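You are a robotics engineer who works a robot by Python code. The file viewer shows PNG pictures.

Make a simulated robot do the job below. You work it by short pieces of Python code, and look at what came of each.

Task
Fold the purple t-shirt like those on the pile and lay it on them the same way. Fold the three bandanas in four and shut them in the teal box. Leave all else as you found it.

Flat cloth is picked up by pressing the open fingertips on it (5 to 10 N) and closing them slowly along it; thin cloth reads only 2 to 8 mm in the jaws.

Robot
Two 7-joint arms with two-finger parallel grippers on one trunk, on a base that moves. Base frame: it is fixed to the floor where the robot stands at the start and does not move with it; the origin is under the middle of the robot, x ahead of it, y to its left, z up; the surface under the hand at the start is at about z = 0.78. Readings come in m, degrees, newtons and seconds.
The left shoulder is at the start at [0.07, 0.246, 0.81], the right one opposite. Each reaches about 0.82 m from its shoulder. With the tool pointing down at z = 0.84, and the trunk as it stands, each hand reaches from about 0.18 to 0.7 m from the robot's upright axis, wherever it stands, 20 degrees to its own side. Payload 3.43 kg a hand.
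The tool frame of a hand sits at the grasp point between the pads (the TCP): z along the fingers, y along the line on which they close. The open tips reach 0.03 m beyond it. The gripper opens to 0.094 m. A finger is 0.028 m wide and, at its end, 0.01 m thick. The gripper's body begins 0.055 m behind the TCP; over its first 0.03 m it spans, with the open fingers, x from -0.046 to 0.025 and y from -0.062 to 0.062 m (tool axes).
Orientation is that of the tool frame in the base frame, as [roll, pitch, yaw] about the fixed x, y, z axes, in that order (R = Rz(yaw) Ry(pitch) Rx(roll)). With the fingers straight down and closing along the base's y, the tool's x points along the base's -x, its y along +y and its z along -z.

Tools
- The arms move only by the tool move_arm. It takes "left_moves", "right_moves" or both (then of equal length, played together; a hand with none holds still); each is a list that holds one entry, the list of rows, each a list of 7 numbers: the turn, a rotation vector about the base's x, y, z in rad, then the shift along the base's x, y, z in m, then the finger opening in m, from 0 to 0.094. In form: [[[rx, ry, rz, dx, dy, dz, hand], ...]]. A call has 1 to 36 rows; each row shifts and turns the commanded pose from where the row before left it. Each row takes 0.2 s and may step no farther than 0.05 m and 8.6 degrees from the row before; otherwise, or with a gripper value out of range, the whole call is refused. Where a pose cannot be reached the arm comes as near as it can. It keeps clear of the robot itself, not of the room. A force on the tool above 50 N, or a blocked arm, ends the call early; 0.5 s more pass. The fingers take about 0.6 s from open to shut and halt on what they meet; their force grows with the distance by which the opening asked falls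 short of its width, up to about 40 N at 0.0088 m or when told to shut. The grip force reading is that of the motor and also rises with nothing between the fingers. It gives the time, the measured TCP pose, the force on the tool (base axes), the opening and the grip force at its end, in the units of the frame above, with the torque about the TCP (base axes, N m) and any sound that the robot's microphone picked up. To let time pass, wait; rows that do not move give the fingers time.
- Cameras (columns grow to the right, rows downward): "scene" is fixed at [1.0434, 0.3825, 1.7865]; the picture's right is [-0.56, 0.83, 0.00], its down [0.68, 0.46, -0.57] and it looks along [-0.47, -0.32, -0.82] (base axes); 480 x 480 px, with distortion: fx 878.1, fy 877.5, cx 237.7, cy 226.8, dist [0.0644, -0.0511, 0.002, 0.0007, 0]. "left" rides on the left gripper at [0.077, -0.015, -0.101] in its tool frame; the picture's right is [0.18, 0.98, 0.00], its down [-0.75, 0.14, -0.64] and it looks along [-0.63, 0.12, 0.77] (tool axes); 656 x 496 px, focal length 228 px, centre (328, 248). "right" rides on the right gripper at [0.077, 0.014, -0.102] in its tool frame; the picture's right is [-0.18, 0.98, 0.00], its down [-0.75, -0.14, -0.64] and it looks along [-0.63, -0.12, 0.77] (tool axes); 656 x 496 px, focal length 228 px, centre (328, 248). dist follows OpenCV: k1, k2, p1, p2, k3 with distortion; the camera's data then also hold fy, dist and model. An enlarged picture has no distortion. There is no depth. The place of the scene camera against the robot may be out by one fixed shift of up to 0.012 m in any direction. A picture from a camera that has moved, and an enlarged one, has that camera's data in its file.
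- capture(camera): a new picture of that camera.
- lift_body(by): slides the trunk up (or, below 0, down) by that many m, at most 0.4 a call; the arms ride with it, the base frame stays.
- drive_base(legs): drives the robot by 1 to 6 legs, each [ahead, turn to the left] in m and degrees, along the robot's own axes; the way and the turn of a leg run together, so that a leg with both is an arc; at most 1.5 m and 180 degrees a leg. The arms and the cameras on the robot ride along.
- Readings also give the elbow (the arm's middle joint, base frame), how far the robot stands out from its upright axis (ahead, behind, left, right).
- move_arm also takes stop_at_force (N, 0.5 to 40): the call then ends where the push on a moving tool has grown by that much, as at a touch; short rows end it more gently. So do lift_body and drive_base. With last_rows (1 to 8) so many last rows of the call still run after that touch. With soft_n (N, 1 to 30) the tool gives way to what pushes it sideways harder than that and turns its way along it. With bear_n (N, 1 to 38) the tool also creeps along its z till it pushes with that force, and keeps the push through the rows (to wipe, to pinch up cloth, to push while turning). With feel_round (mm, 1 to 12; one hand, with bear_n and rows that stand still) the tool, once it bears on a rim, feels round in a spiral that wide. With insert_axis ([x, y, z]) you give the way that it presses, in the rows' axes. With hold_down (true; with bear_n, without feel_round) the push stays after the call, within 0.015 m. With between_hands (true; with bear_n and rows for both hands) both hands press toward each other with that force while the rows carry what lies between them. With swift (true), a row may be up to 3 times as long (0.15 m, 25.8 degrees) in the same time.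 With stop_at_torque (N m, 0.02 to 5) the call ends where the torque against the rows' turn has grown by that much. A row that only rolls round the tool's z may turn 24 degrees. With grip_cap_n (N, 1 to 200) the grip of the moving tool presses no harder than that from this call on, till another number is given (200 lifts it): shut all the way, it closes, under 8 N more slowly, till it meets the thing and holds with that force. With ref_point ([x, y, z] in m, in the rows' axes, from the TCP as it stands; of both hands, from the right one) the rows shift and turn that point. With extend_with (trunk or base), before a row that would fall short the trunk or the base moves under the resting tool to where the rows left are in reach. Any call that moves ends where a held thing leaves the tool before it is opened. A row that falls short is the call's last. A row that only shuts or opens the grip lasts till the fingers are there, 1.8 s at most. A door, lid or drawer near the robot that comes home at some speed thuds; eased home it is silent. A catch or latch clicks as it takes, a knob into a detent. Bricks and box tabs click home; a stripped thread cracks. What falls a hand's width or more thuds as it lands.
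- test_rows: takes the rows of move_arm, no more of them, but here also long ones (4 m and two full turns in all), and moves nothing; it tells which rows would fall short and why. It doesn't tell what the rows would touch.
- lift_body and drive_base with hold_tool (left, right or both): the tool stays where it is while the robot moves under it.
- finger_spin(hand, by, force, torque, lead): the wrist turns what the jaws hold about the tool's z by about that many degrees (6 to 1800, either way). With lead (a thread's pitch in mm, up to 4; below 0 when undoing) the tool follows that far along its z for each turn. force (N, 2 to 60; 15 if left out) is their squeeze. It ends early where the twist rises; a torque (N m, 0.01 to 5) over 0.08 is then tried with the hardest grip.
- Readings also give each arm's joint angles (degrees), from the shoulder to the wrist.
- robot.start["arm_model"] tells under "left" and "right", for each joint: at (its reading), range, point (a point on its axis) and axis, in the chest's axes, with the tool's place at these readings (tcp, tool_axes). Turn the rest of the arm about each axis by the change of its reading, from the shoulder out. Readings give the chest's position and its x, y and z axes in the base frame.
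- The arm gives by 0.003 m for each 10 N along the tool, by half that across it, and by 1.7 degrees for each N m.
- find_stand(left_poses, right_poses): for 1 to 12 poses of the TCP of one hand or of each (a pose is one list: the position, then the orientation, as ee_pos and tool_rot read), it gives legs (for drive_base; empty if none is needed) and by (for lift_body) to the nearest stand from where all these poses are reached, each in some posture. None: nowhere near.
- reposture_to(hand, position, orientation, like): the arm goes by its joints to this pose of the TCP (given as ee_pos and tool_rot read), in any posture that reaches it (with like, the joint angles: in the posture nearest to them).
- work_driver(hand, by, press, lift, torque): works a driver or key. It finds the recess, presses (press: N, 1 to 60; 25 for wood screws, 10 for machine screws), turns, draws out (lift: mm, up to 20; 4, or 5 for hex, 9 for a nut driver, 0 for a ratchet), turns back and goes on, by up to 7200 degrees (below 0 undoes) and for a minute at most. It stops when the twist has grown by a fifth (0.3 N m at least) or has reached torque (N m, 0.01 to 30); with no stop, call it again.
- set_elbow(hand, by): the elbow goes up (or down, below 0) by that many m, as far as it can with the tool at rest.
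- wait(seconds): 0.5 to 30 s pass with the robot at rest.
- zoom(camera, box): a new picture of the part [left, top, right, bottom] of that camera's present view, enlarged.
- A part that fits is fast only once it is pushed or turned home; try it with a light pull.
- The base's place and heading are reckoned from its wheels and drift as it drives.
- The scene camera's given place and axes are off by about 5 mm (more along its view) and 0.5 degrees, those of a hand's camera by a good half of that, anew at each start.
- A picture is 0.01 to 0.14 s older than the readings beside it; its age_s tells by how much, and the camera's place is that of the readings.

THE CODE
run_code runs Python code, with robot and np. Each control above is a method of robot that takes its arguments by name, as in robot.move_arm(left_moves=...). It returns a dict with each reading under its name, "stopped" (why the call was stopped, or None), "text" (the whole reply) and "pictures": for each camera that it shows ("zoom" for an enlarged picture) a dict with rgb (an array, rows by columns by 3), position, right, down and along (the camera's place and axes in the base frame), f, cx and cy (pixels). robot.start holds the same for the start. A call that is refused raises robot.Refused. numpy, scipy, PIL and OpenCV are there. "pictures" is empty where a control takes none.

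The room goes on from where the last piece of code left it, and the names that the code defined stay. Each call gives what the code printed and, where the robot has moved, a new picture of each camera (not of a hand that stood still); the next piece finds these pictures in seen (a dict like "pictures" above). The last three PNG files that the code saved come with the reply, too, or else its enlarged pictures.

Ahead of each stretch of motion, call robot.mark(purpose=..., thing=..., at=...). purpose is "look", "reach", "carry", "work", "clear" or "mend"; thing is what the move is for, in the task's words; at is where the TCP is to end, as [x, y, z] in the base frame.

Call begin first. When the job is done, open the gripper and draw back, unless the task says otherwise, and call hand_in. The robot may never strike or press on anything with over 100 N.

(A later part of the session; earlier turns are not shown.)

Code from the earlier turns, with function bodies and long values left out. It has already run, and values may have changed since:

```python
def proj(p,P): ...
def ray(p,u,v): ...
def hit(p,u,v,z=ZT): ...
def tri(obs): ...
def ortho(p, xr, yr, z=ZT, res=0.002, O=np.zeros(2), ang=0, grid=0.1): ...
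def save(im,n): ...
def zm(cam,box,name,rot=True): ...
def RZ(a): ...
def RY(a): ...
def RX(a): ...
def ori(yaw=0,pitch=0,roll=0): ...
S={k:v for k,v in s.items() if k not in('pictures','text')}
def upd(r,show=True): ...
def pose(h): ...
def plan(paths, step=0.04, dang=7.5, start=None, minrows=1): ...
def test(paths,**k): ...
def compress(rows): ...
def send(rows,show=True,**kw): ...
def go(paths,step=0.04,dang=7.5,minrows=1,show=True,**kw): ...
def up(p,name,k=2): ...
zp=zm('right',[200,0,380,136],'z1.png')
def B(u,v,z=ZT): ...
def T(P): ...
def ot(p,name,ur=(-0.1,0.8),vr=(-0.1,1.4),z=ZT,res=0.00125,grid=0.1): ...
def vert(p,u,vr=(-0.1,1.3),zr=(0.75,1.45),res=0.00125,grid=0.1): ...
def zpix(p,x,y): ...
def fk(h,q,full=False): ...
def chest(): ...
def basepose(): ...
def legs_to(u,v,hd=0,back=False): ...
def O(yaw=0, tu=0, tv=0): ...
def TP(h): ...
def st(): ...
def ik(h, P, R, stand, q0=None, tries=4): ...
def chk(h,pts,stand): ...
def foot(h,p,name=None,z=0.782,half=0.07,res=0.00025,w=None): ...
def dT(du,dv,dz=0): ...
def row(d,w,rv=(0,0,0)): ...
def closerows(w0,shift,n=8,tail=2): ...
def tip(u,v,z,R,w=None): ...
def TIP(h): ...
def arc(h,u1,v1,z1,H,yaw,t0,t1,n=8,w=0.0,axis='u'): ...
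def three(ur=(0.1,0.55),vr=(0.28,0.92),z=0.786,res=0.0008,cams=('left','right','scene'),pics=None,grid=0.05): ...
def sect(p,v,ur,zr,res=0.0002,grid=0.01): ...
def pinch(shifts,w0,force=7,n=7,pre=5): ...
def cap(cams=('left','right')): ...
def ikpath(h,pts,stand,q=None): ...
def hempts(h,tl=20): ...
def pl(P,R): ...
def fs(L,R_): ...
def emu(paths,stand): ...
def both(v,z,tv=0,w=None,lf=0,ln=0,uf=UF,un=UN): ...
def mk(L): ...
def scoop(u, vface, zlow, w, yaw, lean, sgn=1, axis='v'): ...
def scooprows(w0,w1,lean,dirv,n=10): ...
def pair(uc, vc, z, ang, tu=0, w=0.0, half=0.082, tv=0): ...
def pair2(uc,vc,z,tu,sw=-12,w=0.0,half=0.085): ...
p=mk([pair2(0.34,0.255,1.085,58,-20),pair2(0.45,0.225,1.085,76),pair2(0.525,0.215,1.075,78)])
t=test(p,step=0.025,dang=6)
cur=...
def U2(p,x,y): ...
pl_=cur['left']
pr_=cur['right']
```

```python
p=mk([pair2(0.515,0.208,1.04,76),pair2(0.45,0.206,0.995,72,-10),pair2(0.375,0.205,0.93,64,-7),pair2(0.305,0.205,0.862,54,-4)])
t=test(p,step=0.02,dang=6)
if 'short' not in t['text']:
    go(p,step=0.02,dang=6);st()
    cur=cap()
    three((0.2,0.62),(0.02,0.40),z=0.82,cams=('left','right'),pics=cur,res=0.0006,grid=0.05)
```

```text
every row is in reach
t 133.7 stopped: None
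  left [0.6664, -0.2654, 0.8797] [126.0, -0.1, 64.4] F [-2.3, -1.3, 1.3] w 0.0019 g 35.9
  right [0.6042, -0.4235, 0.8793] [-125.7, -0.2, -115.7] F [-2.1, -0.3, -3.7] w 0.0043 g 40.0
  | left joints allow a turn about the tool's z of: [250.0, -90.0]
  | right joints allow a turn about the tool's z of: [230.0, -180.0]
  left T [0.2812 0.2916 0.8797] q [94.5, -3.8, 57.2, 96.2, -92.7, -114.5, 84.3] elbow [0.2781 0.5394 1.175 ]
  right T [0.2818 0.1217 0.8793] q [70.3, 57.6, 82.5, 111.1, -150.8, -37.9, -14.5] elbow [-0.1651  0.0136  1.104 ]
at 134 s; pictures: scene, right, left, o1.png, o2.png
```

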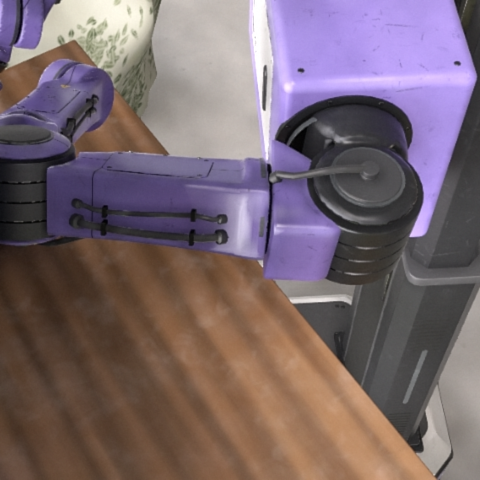

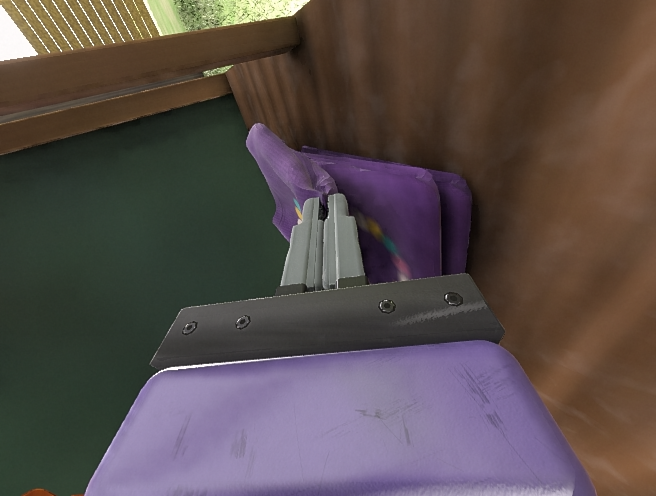

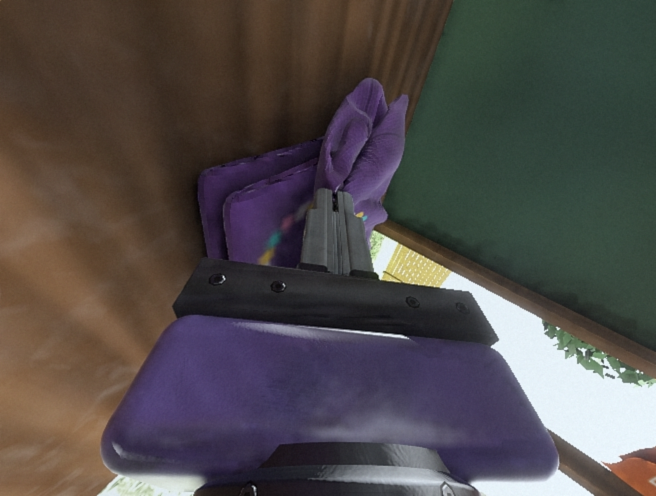

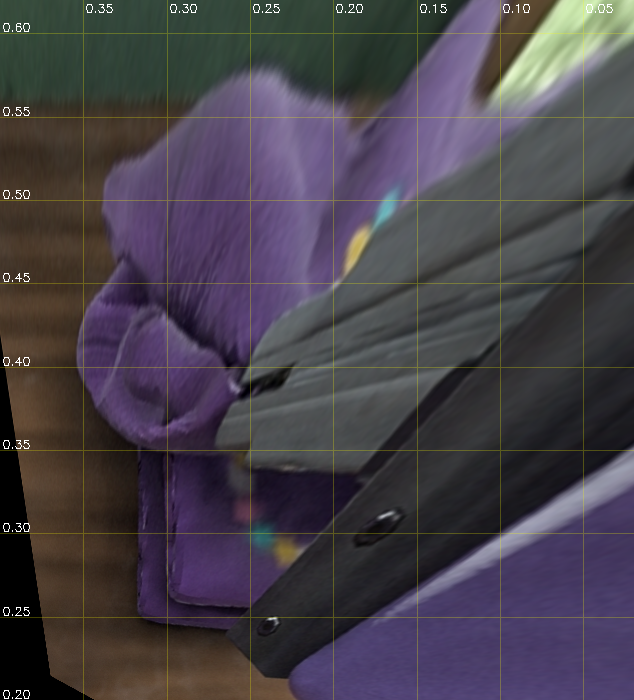

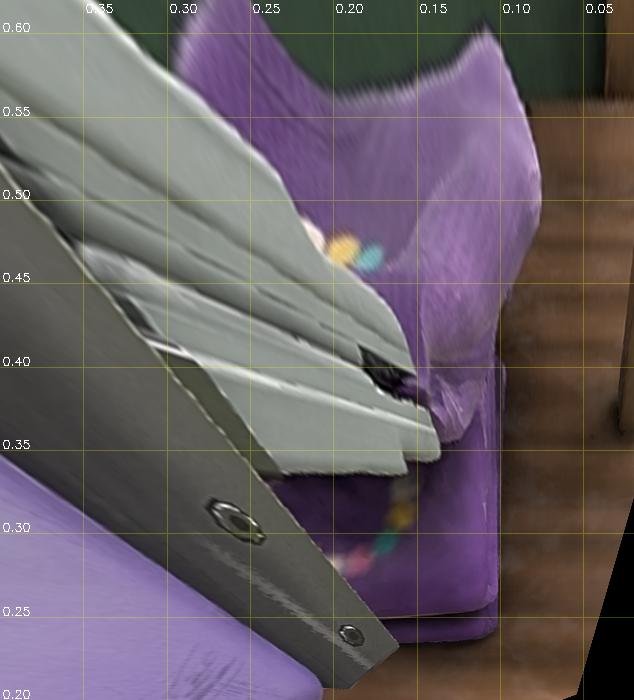

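```python
za=zm('right',[220,100,420,260],'z1.png');zb=zm('left',[250,60,450,240],'z2.png')
```

```text
at 134 s; pictures: z1.png, z2.png
```

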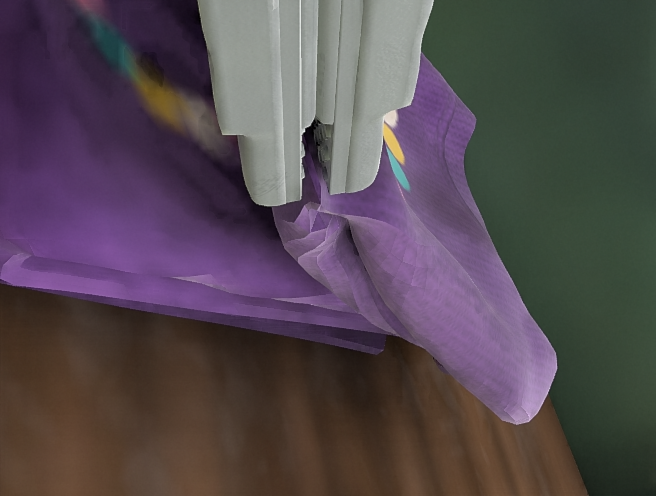

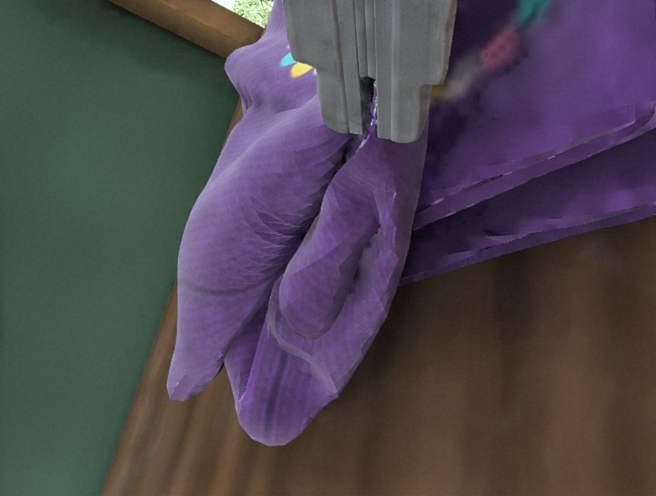

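```python
X,e=tri([zpix(za,555,355),zpix(zb,227,63)]);print('right neck pt',T(X),e)
X,e=tri([zpix(za,475,122),zpix(zb,181,258)]);print('left neck?',T(X),e)
for z in(0.80,0.815,0.83,0.845):
    print(z,'R shoulder',T(hit(*zpix(za,522,423),z)),'L shoulder',T(hit(*zpix(zb,172,398),z)),'hem',T(hit(*zpix(zb,272,444),z)),'Lneck(r)',T(hit(*zpix(za,475,122),z)))
print(T(za['position']),T(zb['position']))
```

```text
right neck pt [0.6189 0.1102 0.8181] [0.0036611697198112325, 0.0036611697198109835]
left neck? [0.6122 0.2549 0.816 ] [0.009471360628672178, 0.009471360628672]
0.8 R shoulder [0.5671 0.0806 0.8   ] L shoulder [0.566  0.3301 0.8   ] hem [0.4482 0.3496 0.8   ] Lneck(r) [0.7208 0.3043 0.8   ]
0.815 R shoulder [0.5219 0.0772 0.815 ] L shoulder [0.523  0.3354 0.815 ] hem [0.419  0.3526 0.815 ] Lneck(r) [0.6575 0.2744 0.815 ]
0.83 R shoulder [0.4768 0.0738 0.83  ] L shoulder [0.48   0.3406 0.83  ] hem [0.3897 0.3556 0.83  ] Lneck(r) [0.5941 0.2446 0.83  ]
0.845 R shoulder [0.4316 0.0704 0.845 ] L shoulder [0.437  0.3458 0.845 ] hem [0.3604 0.3585 0.845 ] Lneck(r) [0.5308 0.2147 0.845 ]
[0.1852 0.0519 0.9268] [0.1971 0.375  0.9287]
at 134 s; pictures: none, as the robot has not moved
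```

```python
robot.mark(purpose='mend',thing='purple t-shirt, take it back to the table to tighten the sides',at=B(0.185,0.63,0.83).tolist())
p=mk([pair2(0.345,0.208,0.95,50,-6),pair2(0.35,0.225,1.05,42,-10),pair(0.29,0.28,1.085,75,30,half=0.085),pair(0.211,0.345,1.085,60,12,half=0.085)])
t=test(p,step=0.025,dang=6)
if 'short' not in t['text']:
    go(p,step=0.025,dang=6,show=False)
    upd(robot.drive_base(legs=[[0,30],[-0.2,0]]));print(basepose(),TIP('left'),TIP('right'))
```

```text
every row is in reach
t 141.3 stopped: None
  left [0.5906, 0.1209, 1.1134] [169.7, -5.6, 67.6] F [-0.5, -0.7, 0.1] w 0.0019 g 35.5
  right [0.525, -0.0363, 1.113] [-170.2, 6.1, -112.4] F [0.1, 0.4, -0.6] w 0.0038 g 40.3
(np.float64(-0.326), np.float64(0.5489), np.float64(-1.0313146864317027)) [0.0735 0.6255 1.084 ] [0.0703 0.4554 1.0836]
at 142 s; pictures: scene, right, left
```

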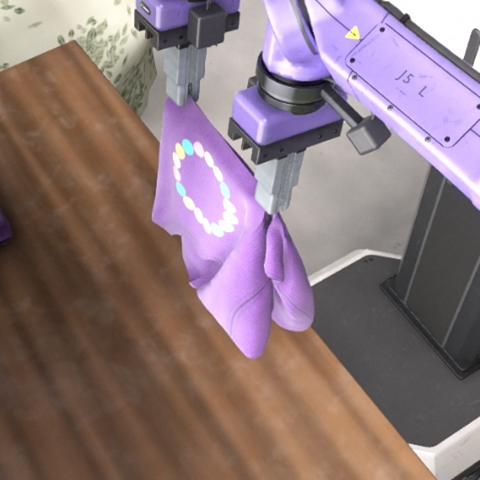

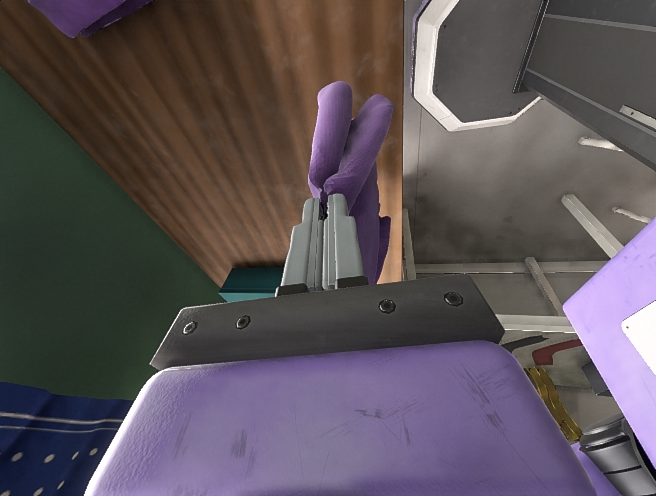

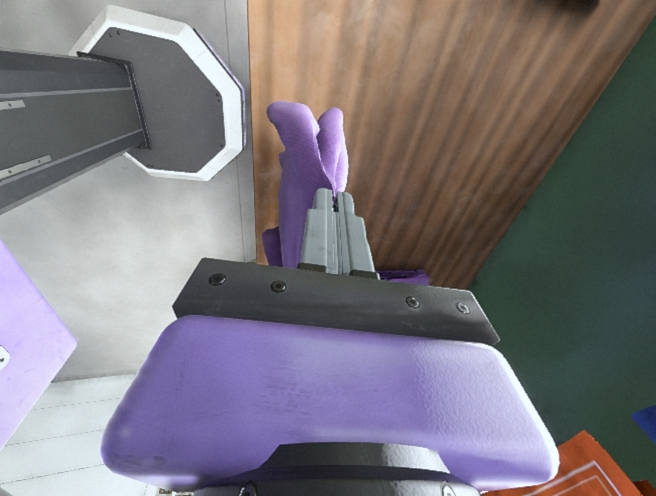

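```python
zc=zm('scene',[100,80,380,380],'z1.png')
pl_,pr_=seen['left'],seen['right']
ot(pl_,'o1.png',(-0.1,0.3),(0.45,0.9),res=0.0007,grid=0.05);ot(pr_,'o2.png',(-0.1,0.5),(0.2,0.65),res=0.0007,grid=0.05);
```

```text
at 144 s; pictures: z1.png, o1.png, o2.png
```

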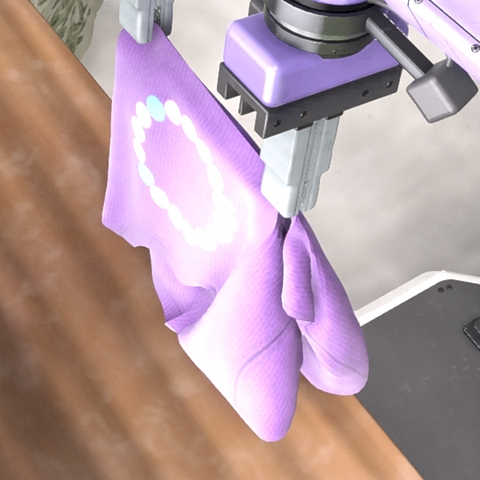

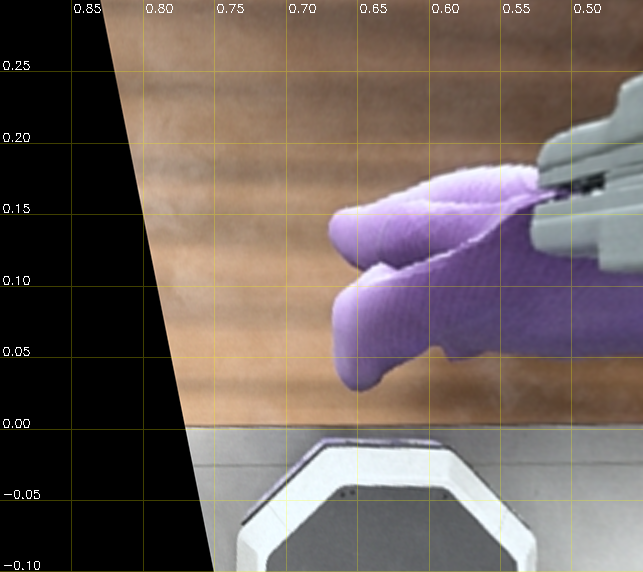

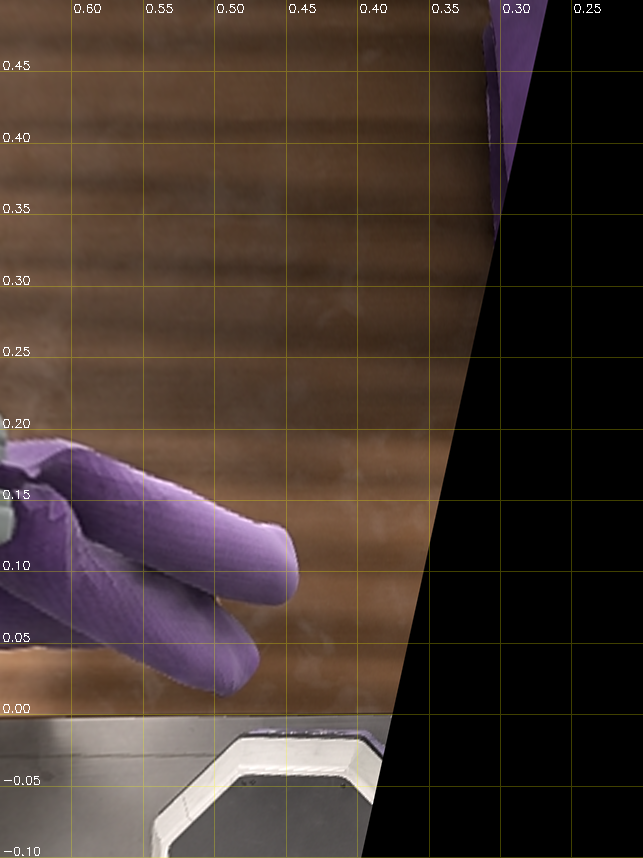

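```python
VC=0.545
def pr(u,z,tu=0,w=0.0,half=0.085,vc=None): return pair(u,VC if vc is None else vc,z,90,tu,w,half)
p=mk([pr(-0.005,1.07,2),pr(-0.042,1.03,0),pr(-0.035,0.985,-2),pr(0.03,0.945,-8),pr(0.105,0.885,-15),pr(0.16,0.828,-22)])
t=test(p,step=0.02)
if 'short' not in t['text']:
    go(p,step=0.02);st()
    cur=cap(('left','right','scene'))
    zc=zm('scene',[60,150,360,450],'z1.png')
    ot(zc,'o1.png',(-0.1,0.3),(0.35,0.75),z=0.79,res=0.0006,grid=0.05)
```

```text
every row is in reach
t 148.8 stopped: None
  left [0.6856, 0.0907, 0.857] [-158.2, -0.1, 68.1] F [-0.3, 0.0, -0.2] w 0.0019 g 36.2
  right [0.6233, -0.0668, 0.8569] [158.3, 0.0, -111.5] F [-0.8, 1.7, 1.9] w 0.0038 g 39.6
  | left joints allow a turn about the tool's z of: [200.0, -230.0]
  | right joints allow a turn about the tool's z of: [230.0, -200.0]
  left T [0.1675 0.6297 0.857 ] q [81.1, 22.6, 80.5, 73.9, -42.7, -107.9, -4.3] elbow [0.0233 0.8718 1.12  ]
  right T [0.1678 0.4603 0.8569] q [87.7, 17.9, 70.1, 70.9, -37.0, -101.3, -11.3] elbow [0.0179 0.2327 1.147 ]
at 149 s; pictures: scene, right, left, z1.png, o1.png
```

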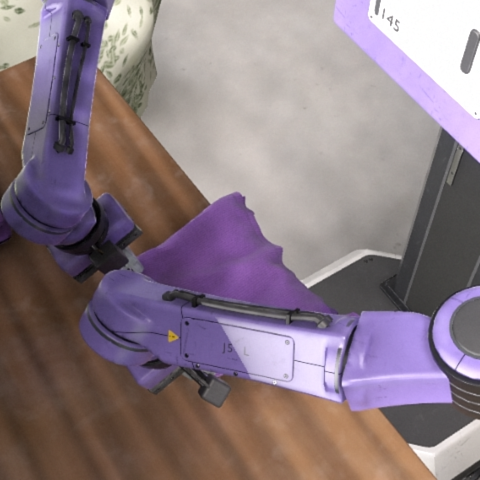

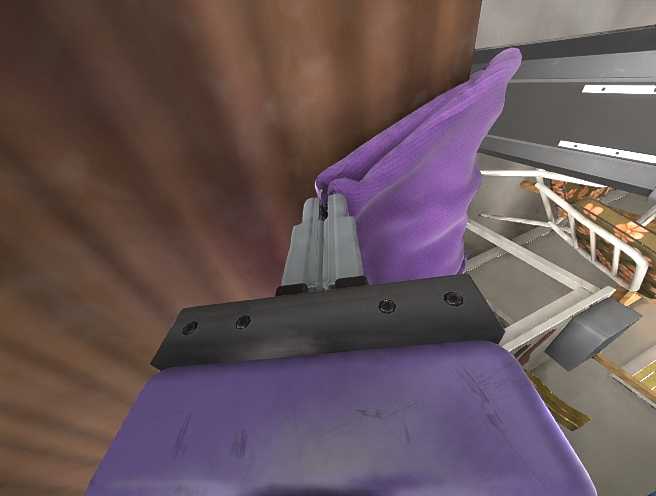

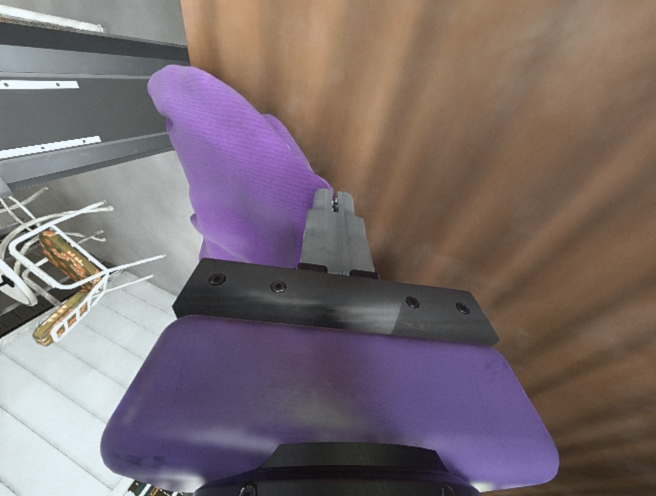

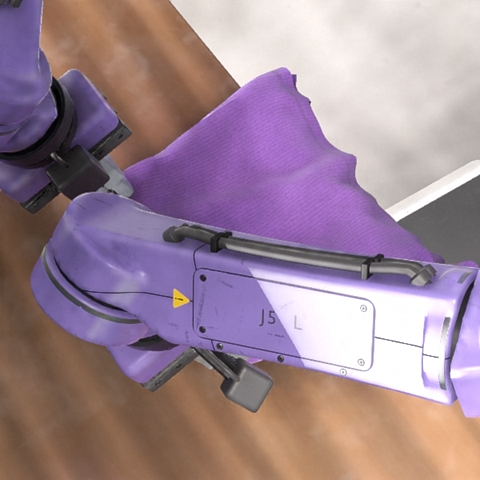

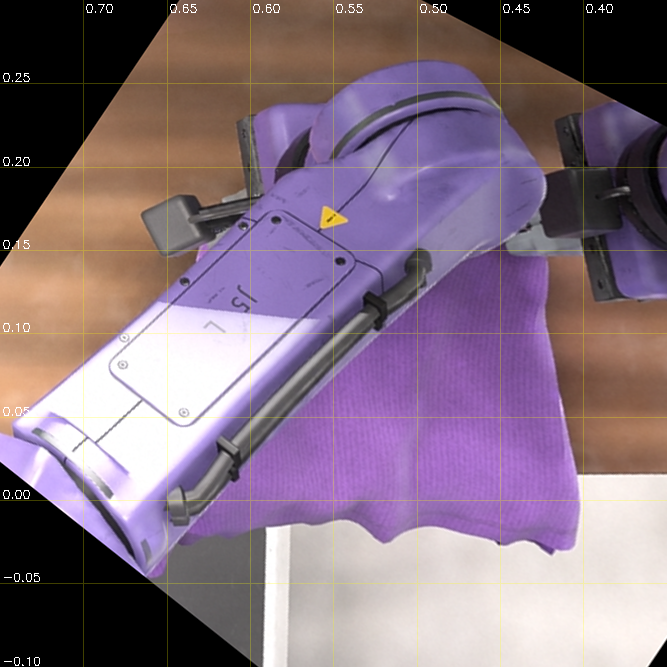

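```python
go(mk([pr(0.19,0.812,-24),pr(0.212,0.803,-25)]),step=0.012,show=False)
robot.mark(purpose='clear',thing='purple t-shirt',at=B(0.06,0.66,0.93).tolist())
go(mk([pr(0.218,0.808,-24,0.022),pr(0.232,0.822,-20,0.028)]),step=0.005,show=False)
p=mk([pr(0.225,0.87,-8,0.032,0.095),pr(0.12,0.92,0,0.032,0.12),pr(0.06,0.92,0,0.032,0.125)])
go(p,step=0.03);st()
cur=cap(('left','right','scene'))
three((-0.08,0.30),(0.35,0.75),z=0.795,pics=cur,res=0.0006,grid=0.05)
```

```text
t 154.9 stopped: None
  left [0.6009, 0.1686, 0.9503] [179.9, 0.0, 68.4] F [0.3, 0.2, -0.2] w 0.0321 g 0.1
  right [0.5086, -0.0643, 0.9499] [-179.8, -0.2, -112.1] F [0.3, -0.2, 0.3] w 0.0319 g 0.0
  | left joints allow a turn about the tool's z of: [220.0, -240.0]
  | right joints allow a turn about the tool's z of: [240.0, -220.0]
  left T [0.0601 0.6708 0.9503] q [95.0, 49.2, 79.8, 126.4, -60.6, -99.7, 19.0] elbow [-0.0375  0.9897  1.183 ]
  right T [0.0603 0.4203 0.9499] q [108.2, 44.0, 66.6, 124.5, -59.3, -88.4, 12.3] elbow [-0.0482  0.1149  1.229 ]
at 155 s; pictures: scene, right, left, o1.png, o2.png, o3.png
```

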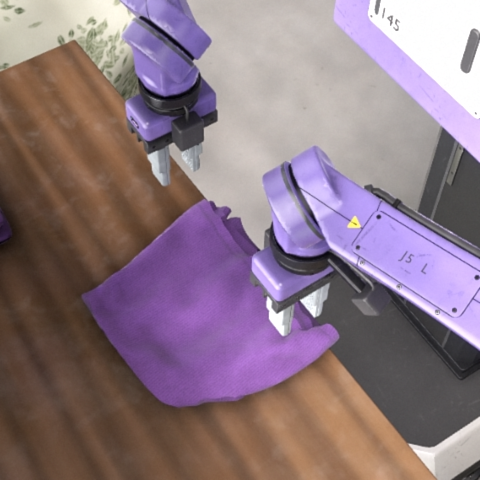

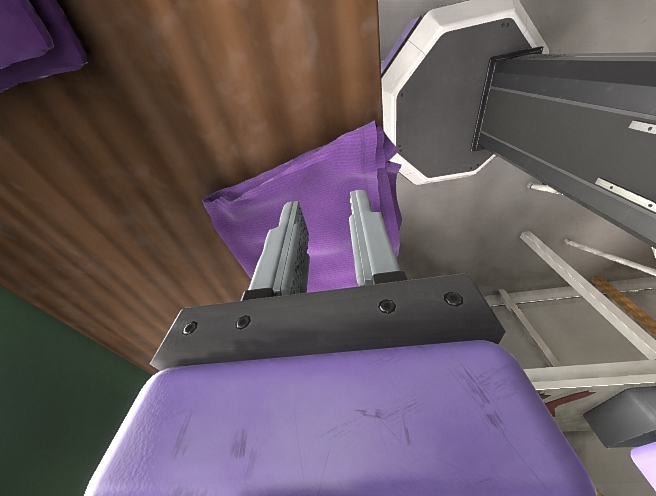

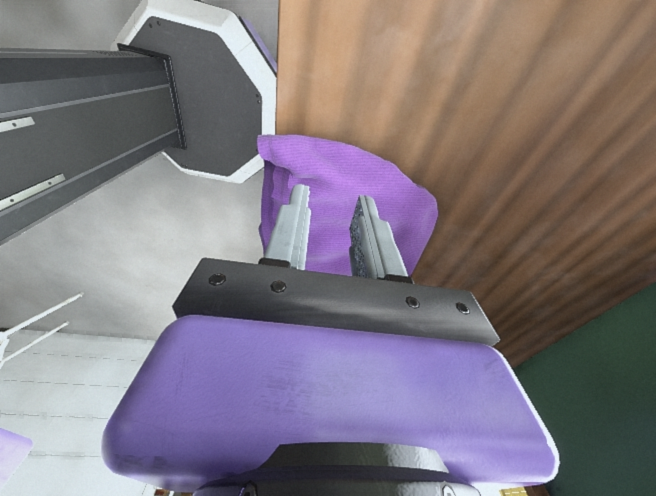

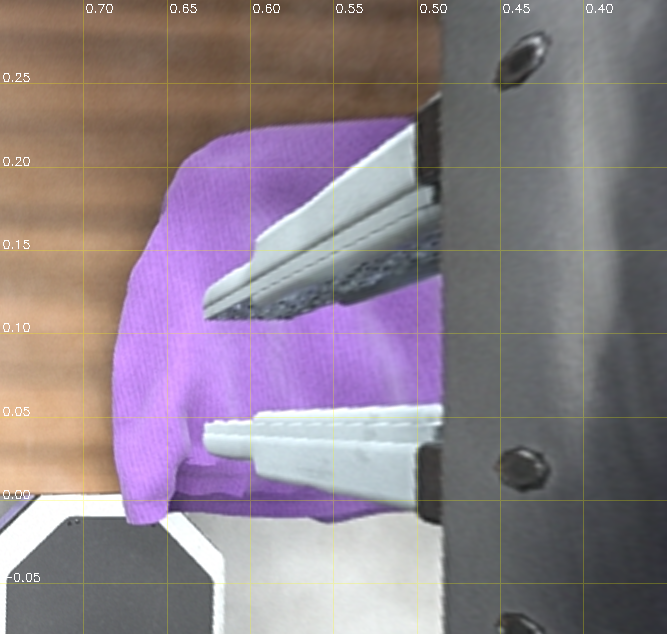

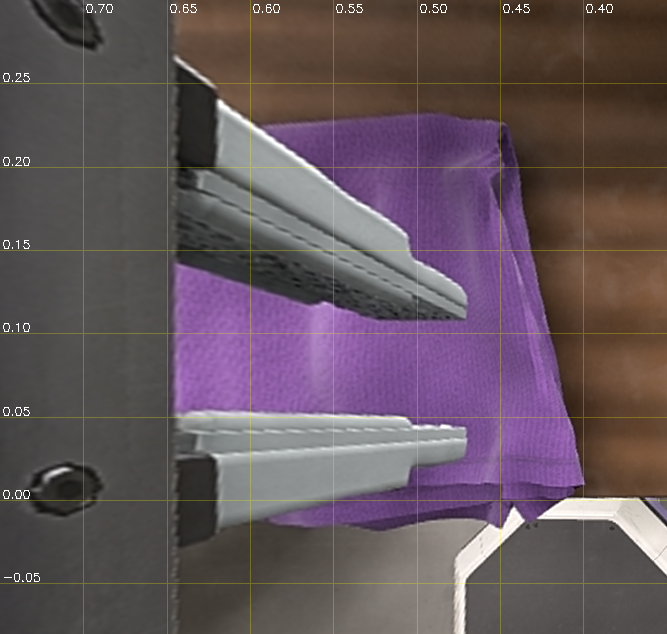

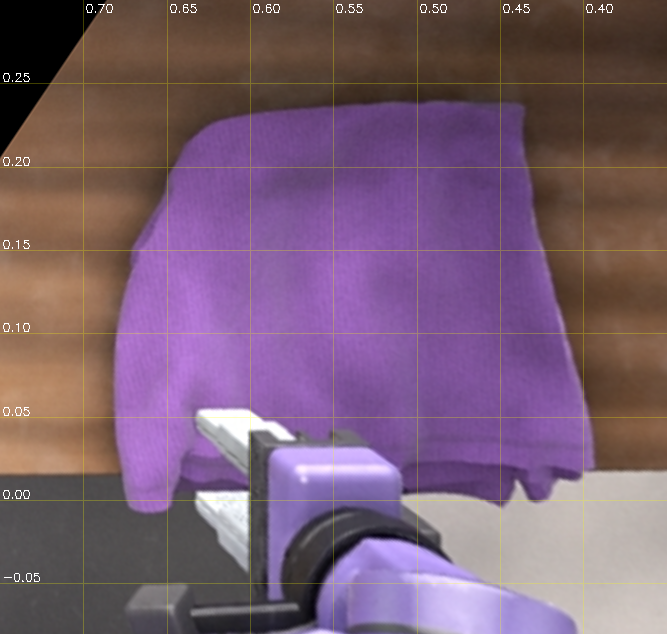

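```python
za=zm('right',[310,100,430,220],'z1.png');zb=zm('left',[230,110,370,260],'z2.png');zc=zm('scene',[170,180,360,380],'z3.png')
```

```text
at 155 s; pictures: z1.png, z2.png, z3.png
```

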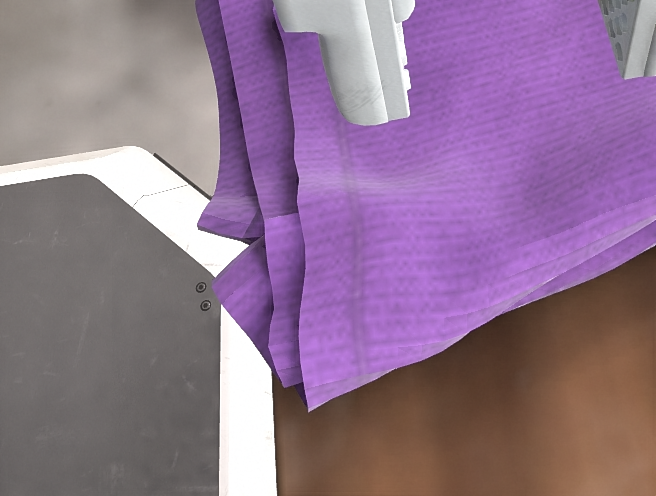

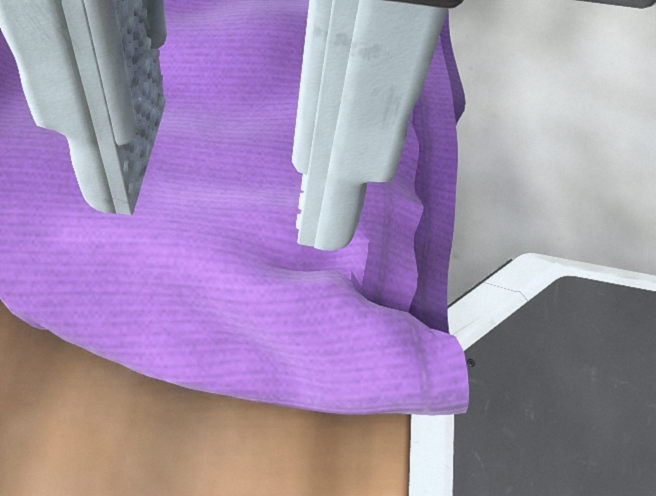

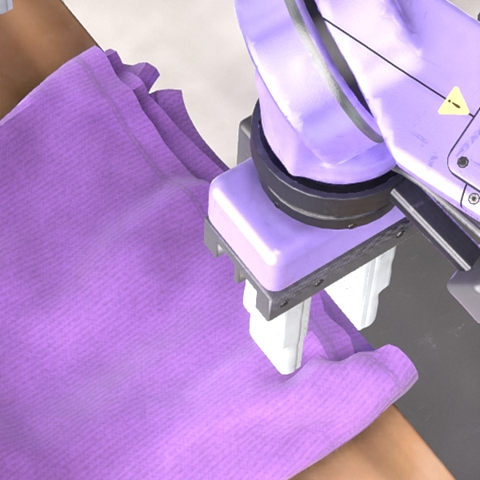

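```python
robot.mark(purpose='mend',thing='purple t-shirt, open the half fold',at=B(0.42,0.67,0.83).tolist())
p={'left':[tip(0.032,0.670,0.85,O(-90),0.032),tip(0.028,0.670,0.797,O(-90),0.032)],'right':[tip(0.034,0.418,0.85,O(90),0.032),tip(0.031,0.417,0.795,O(90),0.032)]}
t=test(p,step=0.02)
if 'short' not in t['text']:
    go(p,step=0.02,show=False)
    pinch({'left':dT(0.012,0),'right':dT(0.012,0)},{'left':0.032,'right':0.032},force=7,n=7)
    za=zm('right',[230,110,450,290],'z1.png');zb=zm('left',[210,110,430,290],'z2.png')
```

```text
every row is in reach
touch {'left': (array([0.0276, 0.6695, 0.8158]), [-0.1, -0.4, 5.0]), 'right': (array([0.0304, 0.4172, 0.8197]), [-0.7, 0.2, 3.8])} None
touch {'left': (array([0.0276, 0.6694, 0.8155]), [0.0, 0.0, 6.2]), 'right': (array([0.0304, 0.4173, 0.8192]), [-0.9, 0.0, 4.9])} None
t 161.2 stopped: None
  left [0.58, 0.1754, 0.8155] [-179.9, 0.2, 68.0] F [-2.7, 0.0, 7.8] w 0.0032 g 40.2
  right [0.4893, -0.0594, 0.819] [-180.0, 0.1, -111.2] F [-2.5, 1.0, 6.2] w 0.0032 g 4.7
  | left joints allow a turn about the tool's z of: [180.0, -150.0]
  | right joints allow a turn about the tool's z of: [160.0, -180.0]
  left T [0.0381 0.6694 0.8155] q [79.1, 46.0, 71.4, 121.8, -86.2, -85.6, 16.2] elbow [-0.0327  0.9777  1.118 ]
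  right T [0.0405 0.4177 0.819 ] q [92.1, 40.5, 59.1, 120.3, -83.2, -75.3, 12.0] elbow [-0.0306  0.1273  1.162 ]
at 161 s; pictures: scene, right, left, z1.png, z2.png
```

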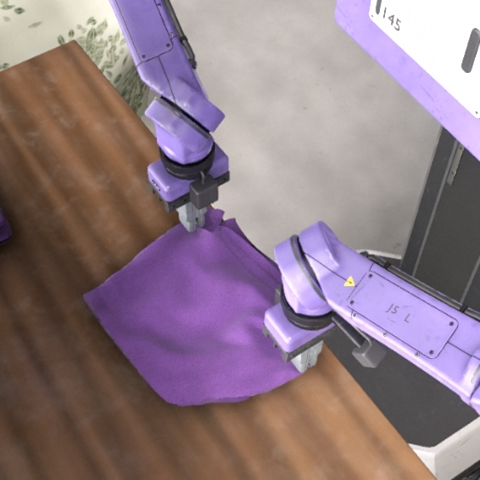

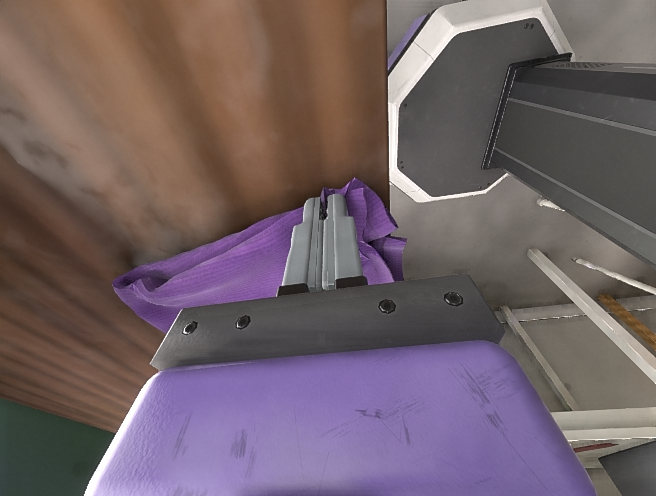

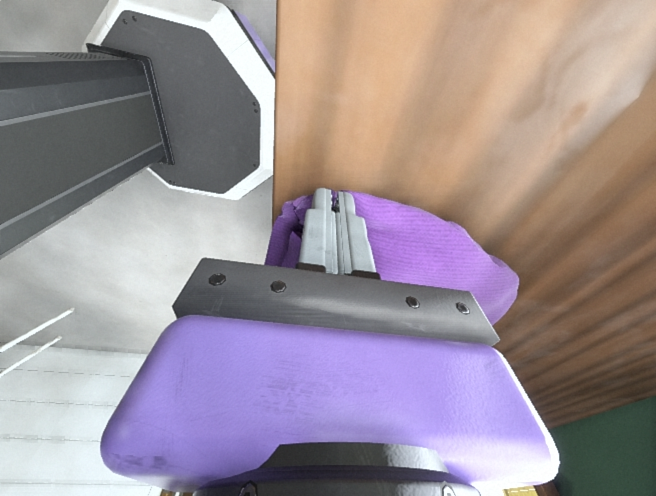

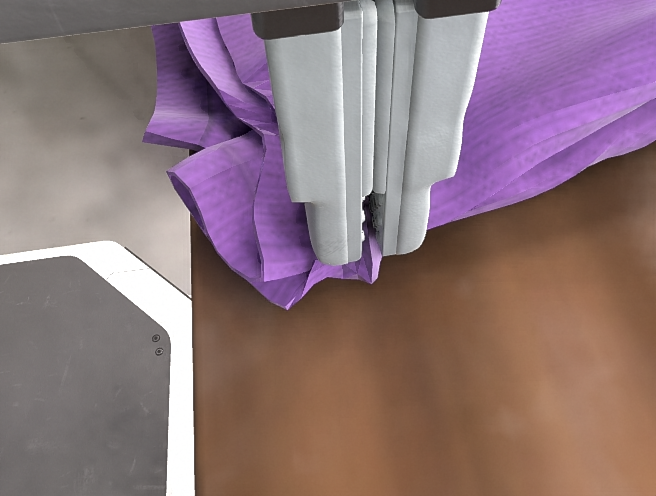

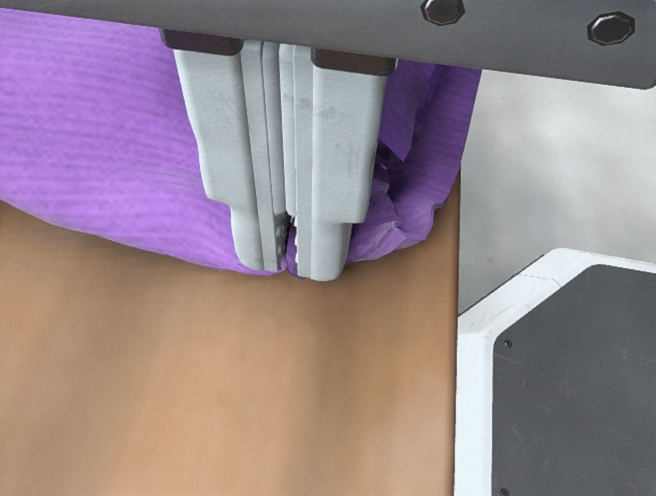

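```python
def lr(u,z,tu,vl,vr,w=0.0): return tip(u,vl,z,O(-90,tu),w),tip(u,vr,z,O(90,tu),w)
p=mk([lr(0.05,0.84,0,0.669,0.418),lr(0.10,0.90,-3,0.669,0.418),lr(0.17,0.935,-6,0.669,0.418)])
go(p,step=0.02);st()
```

```text
t 164.3 stopped: None
  left [0.7063, 0.1251, 0.9631] [-174.0, -0.2, 68.6] F [-0.4, -0.4, -0.4] w 0.0032 g 39.8
  right [0.6141, -0.1091, 0.9628] [174.0, 0.1, -111.9] F [-0.8, 0.3, -0.1] w 0.0022 g 39.8
  | left joints allow a turn about the tool's z of: [210.0, -230.0]
  | right joints allow a turn about the tool's z of: [240.0, -200.0]
  left T [0.1741 0.6693 0.9631] q [95.2, 37.1, 81.1, 95.6, -48.0, -105.5, 2.5] elbow [-0.0014  0.9395  1.186 ]
  right T [0.1749 0.4176 0.9628] q [104.3, 32.7, 69.6, 93.2, -44.2, -96.3, -5.8] elbow [-0.0136  0.1631  1.221 ]
at 165 s; pictures: scene, right, left
```

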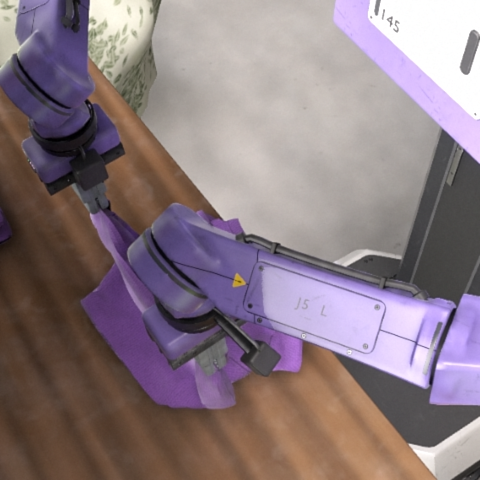

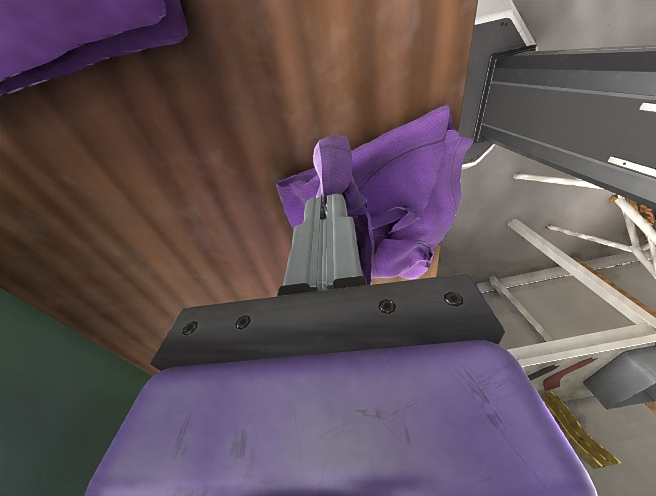

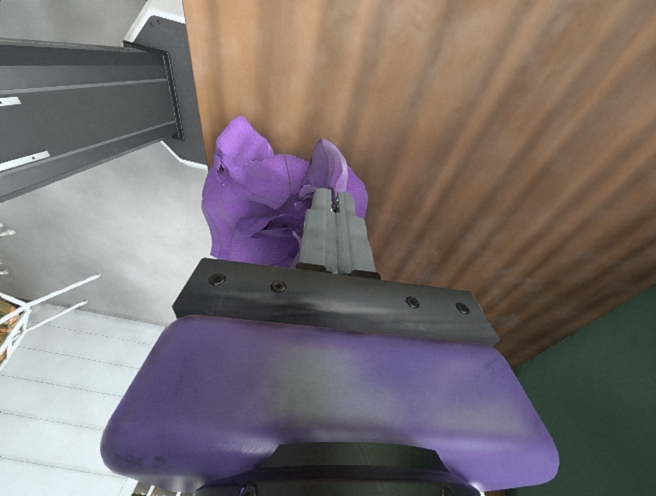

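```python
go(mk([lr(0.205,0.892,-5,0.669,0.418)]),step=0.02,show=False)
upd(robot.drive_base(legs=[[0.135,0]]),False);print(basepose(),TIP('left'),TIP('right'))
p=mk([lr(0.395,0.85,-10,0.669,0.418),lr(0.428,0.80,-15,0.669,0.418)])
t=test(p,step=0.015)
if 'short' not in t['text']:
    go(p,step=0.015);st()
    cur=cap(('left','right','scene'))
    three((-0.08,0.50),(0.33,0.78),z=0.79,pics=cur,res=0.0007,grid=0.05)
```

```text
(np.float64(-0.1901), np.float64(0.5458), np.float64(-0.9313146864317048)) [0.3389 0.6672 0.8927] [0.3386 0.4155 0.8928]
left hand would fall short: row 10 (row 10: the arm is stretched; short by 0.011 m and 1.0 degrees; the last pose is in reach with the trunk moved by -0.05 m; with extend_with the robot looks for a place from which the rows are in reach)
right hand would fall short: row 9, 10 (row 9: the arm is stretched; short by 0.006 m and 0.0 degrees; the last pose is in reach with the trunk moved by -0.15 m; with extend_with the robot looks for a place from which the rows are in reach)
at 168 s; pictures: scene, right, left
```

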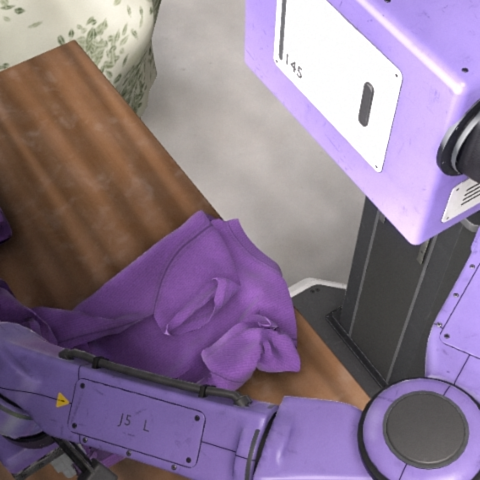

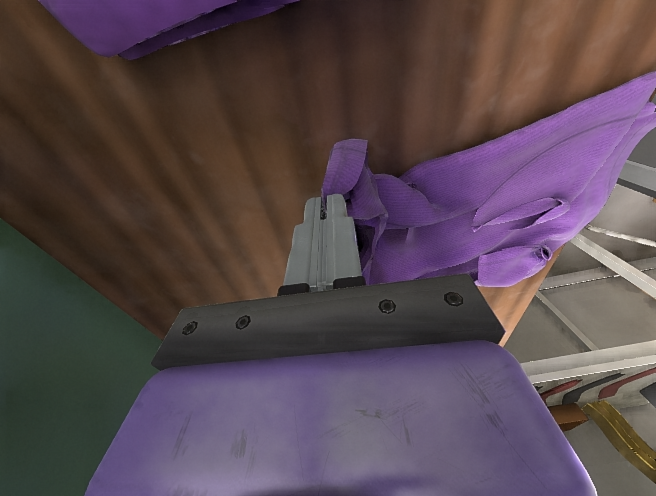

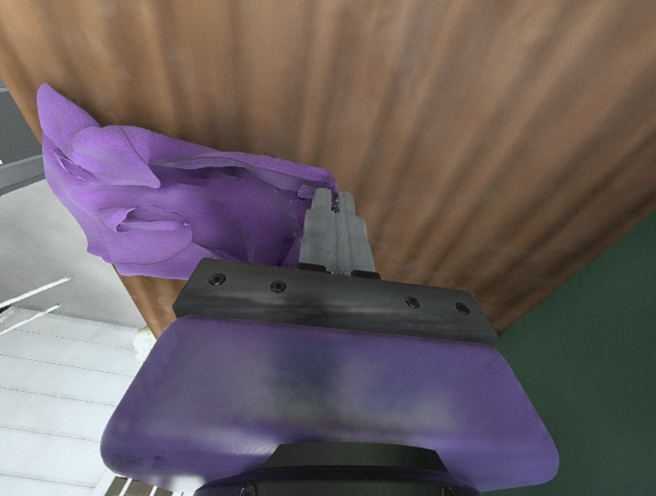

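```python
p=mk([lr(0.40,0.85,-2,0.669,0.418),lr(0.44,0.802,0,0.669,0.418)])
t=test(p,step=0.015)
if 'short' not in t['text']:
    go(p,step=0.015,show=False)
    robot.mark(purpose='clear',thing='purple t-shirt',at=B(0.26,0.70,1.0).tolist())
    go(mk([lr(0.447,0.802,3,0.669,0.418,0.02),lr(0.465,0.80,8,0.669,0.418,0.022)]),step=0.006,show=False)
    go(mk([lr(0.46,0.85,8,0.672,0.414,0.03),lr(0.34,0.91,0,0.70,0.385,0.032),lr(0.26,0.98,0,0.72,0.37,0.032)]),step=0.035);st()
    cur=cap(('left','right','scene'))
    three((-0.08,0.52),(0.33,0.78),z=0.79,pics=cur,res=0.0006,grid=0.05)
```

```text
every row is in reach
t 175.0 stopped: None
  left [0.805, 0.1402, 1.0097] [179.6, -0.1, 68.5] F [-0.2, -0.3, 0.7] w 0.0302 g 0.0
  right [0.6755, -0.185, 1.009] [-179.5, 0.0, -111.8] F [-1.0, -0.2, -0.2] w 0.0302 g 0.0
  | left joints allow a turn about the tool's z of: [210.0, -250.0]
  | right joints allow a turn about the tool's z of: [250.0, -210.0]
  left T [0.2602 0.7197 1.0097] q [105.3, 53.4, 78.6, 115.8, -48.7, -105.1, 5.7] elbow [0.0771 1.0019 1.213 ]
  right T [0.26   0.3697 1.009 ] q [117.0, 47.4, 65.3, 113.7, -47.1, -94.5, -1.6] elbow [0.0667 0.0992 1.254 ]
at 175 s; pictures: scene, right, left, o1.png, o2.png, o3.png
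```

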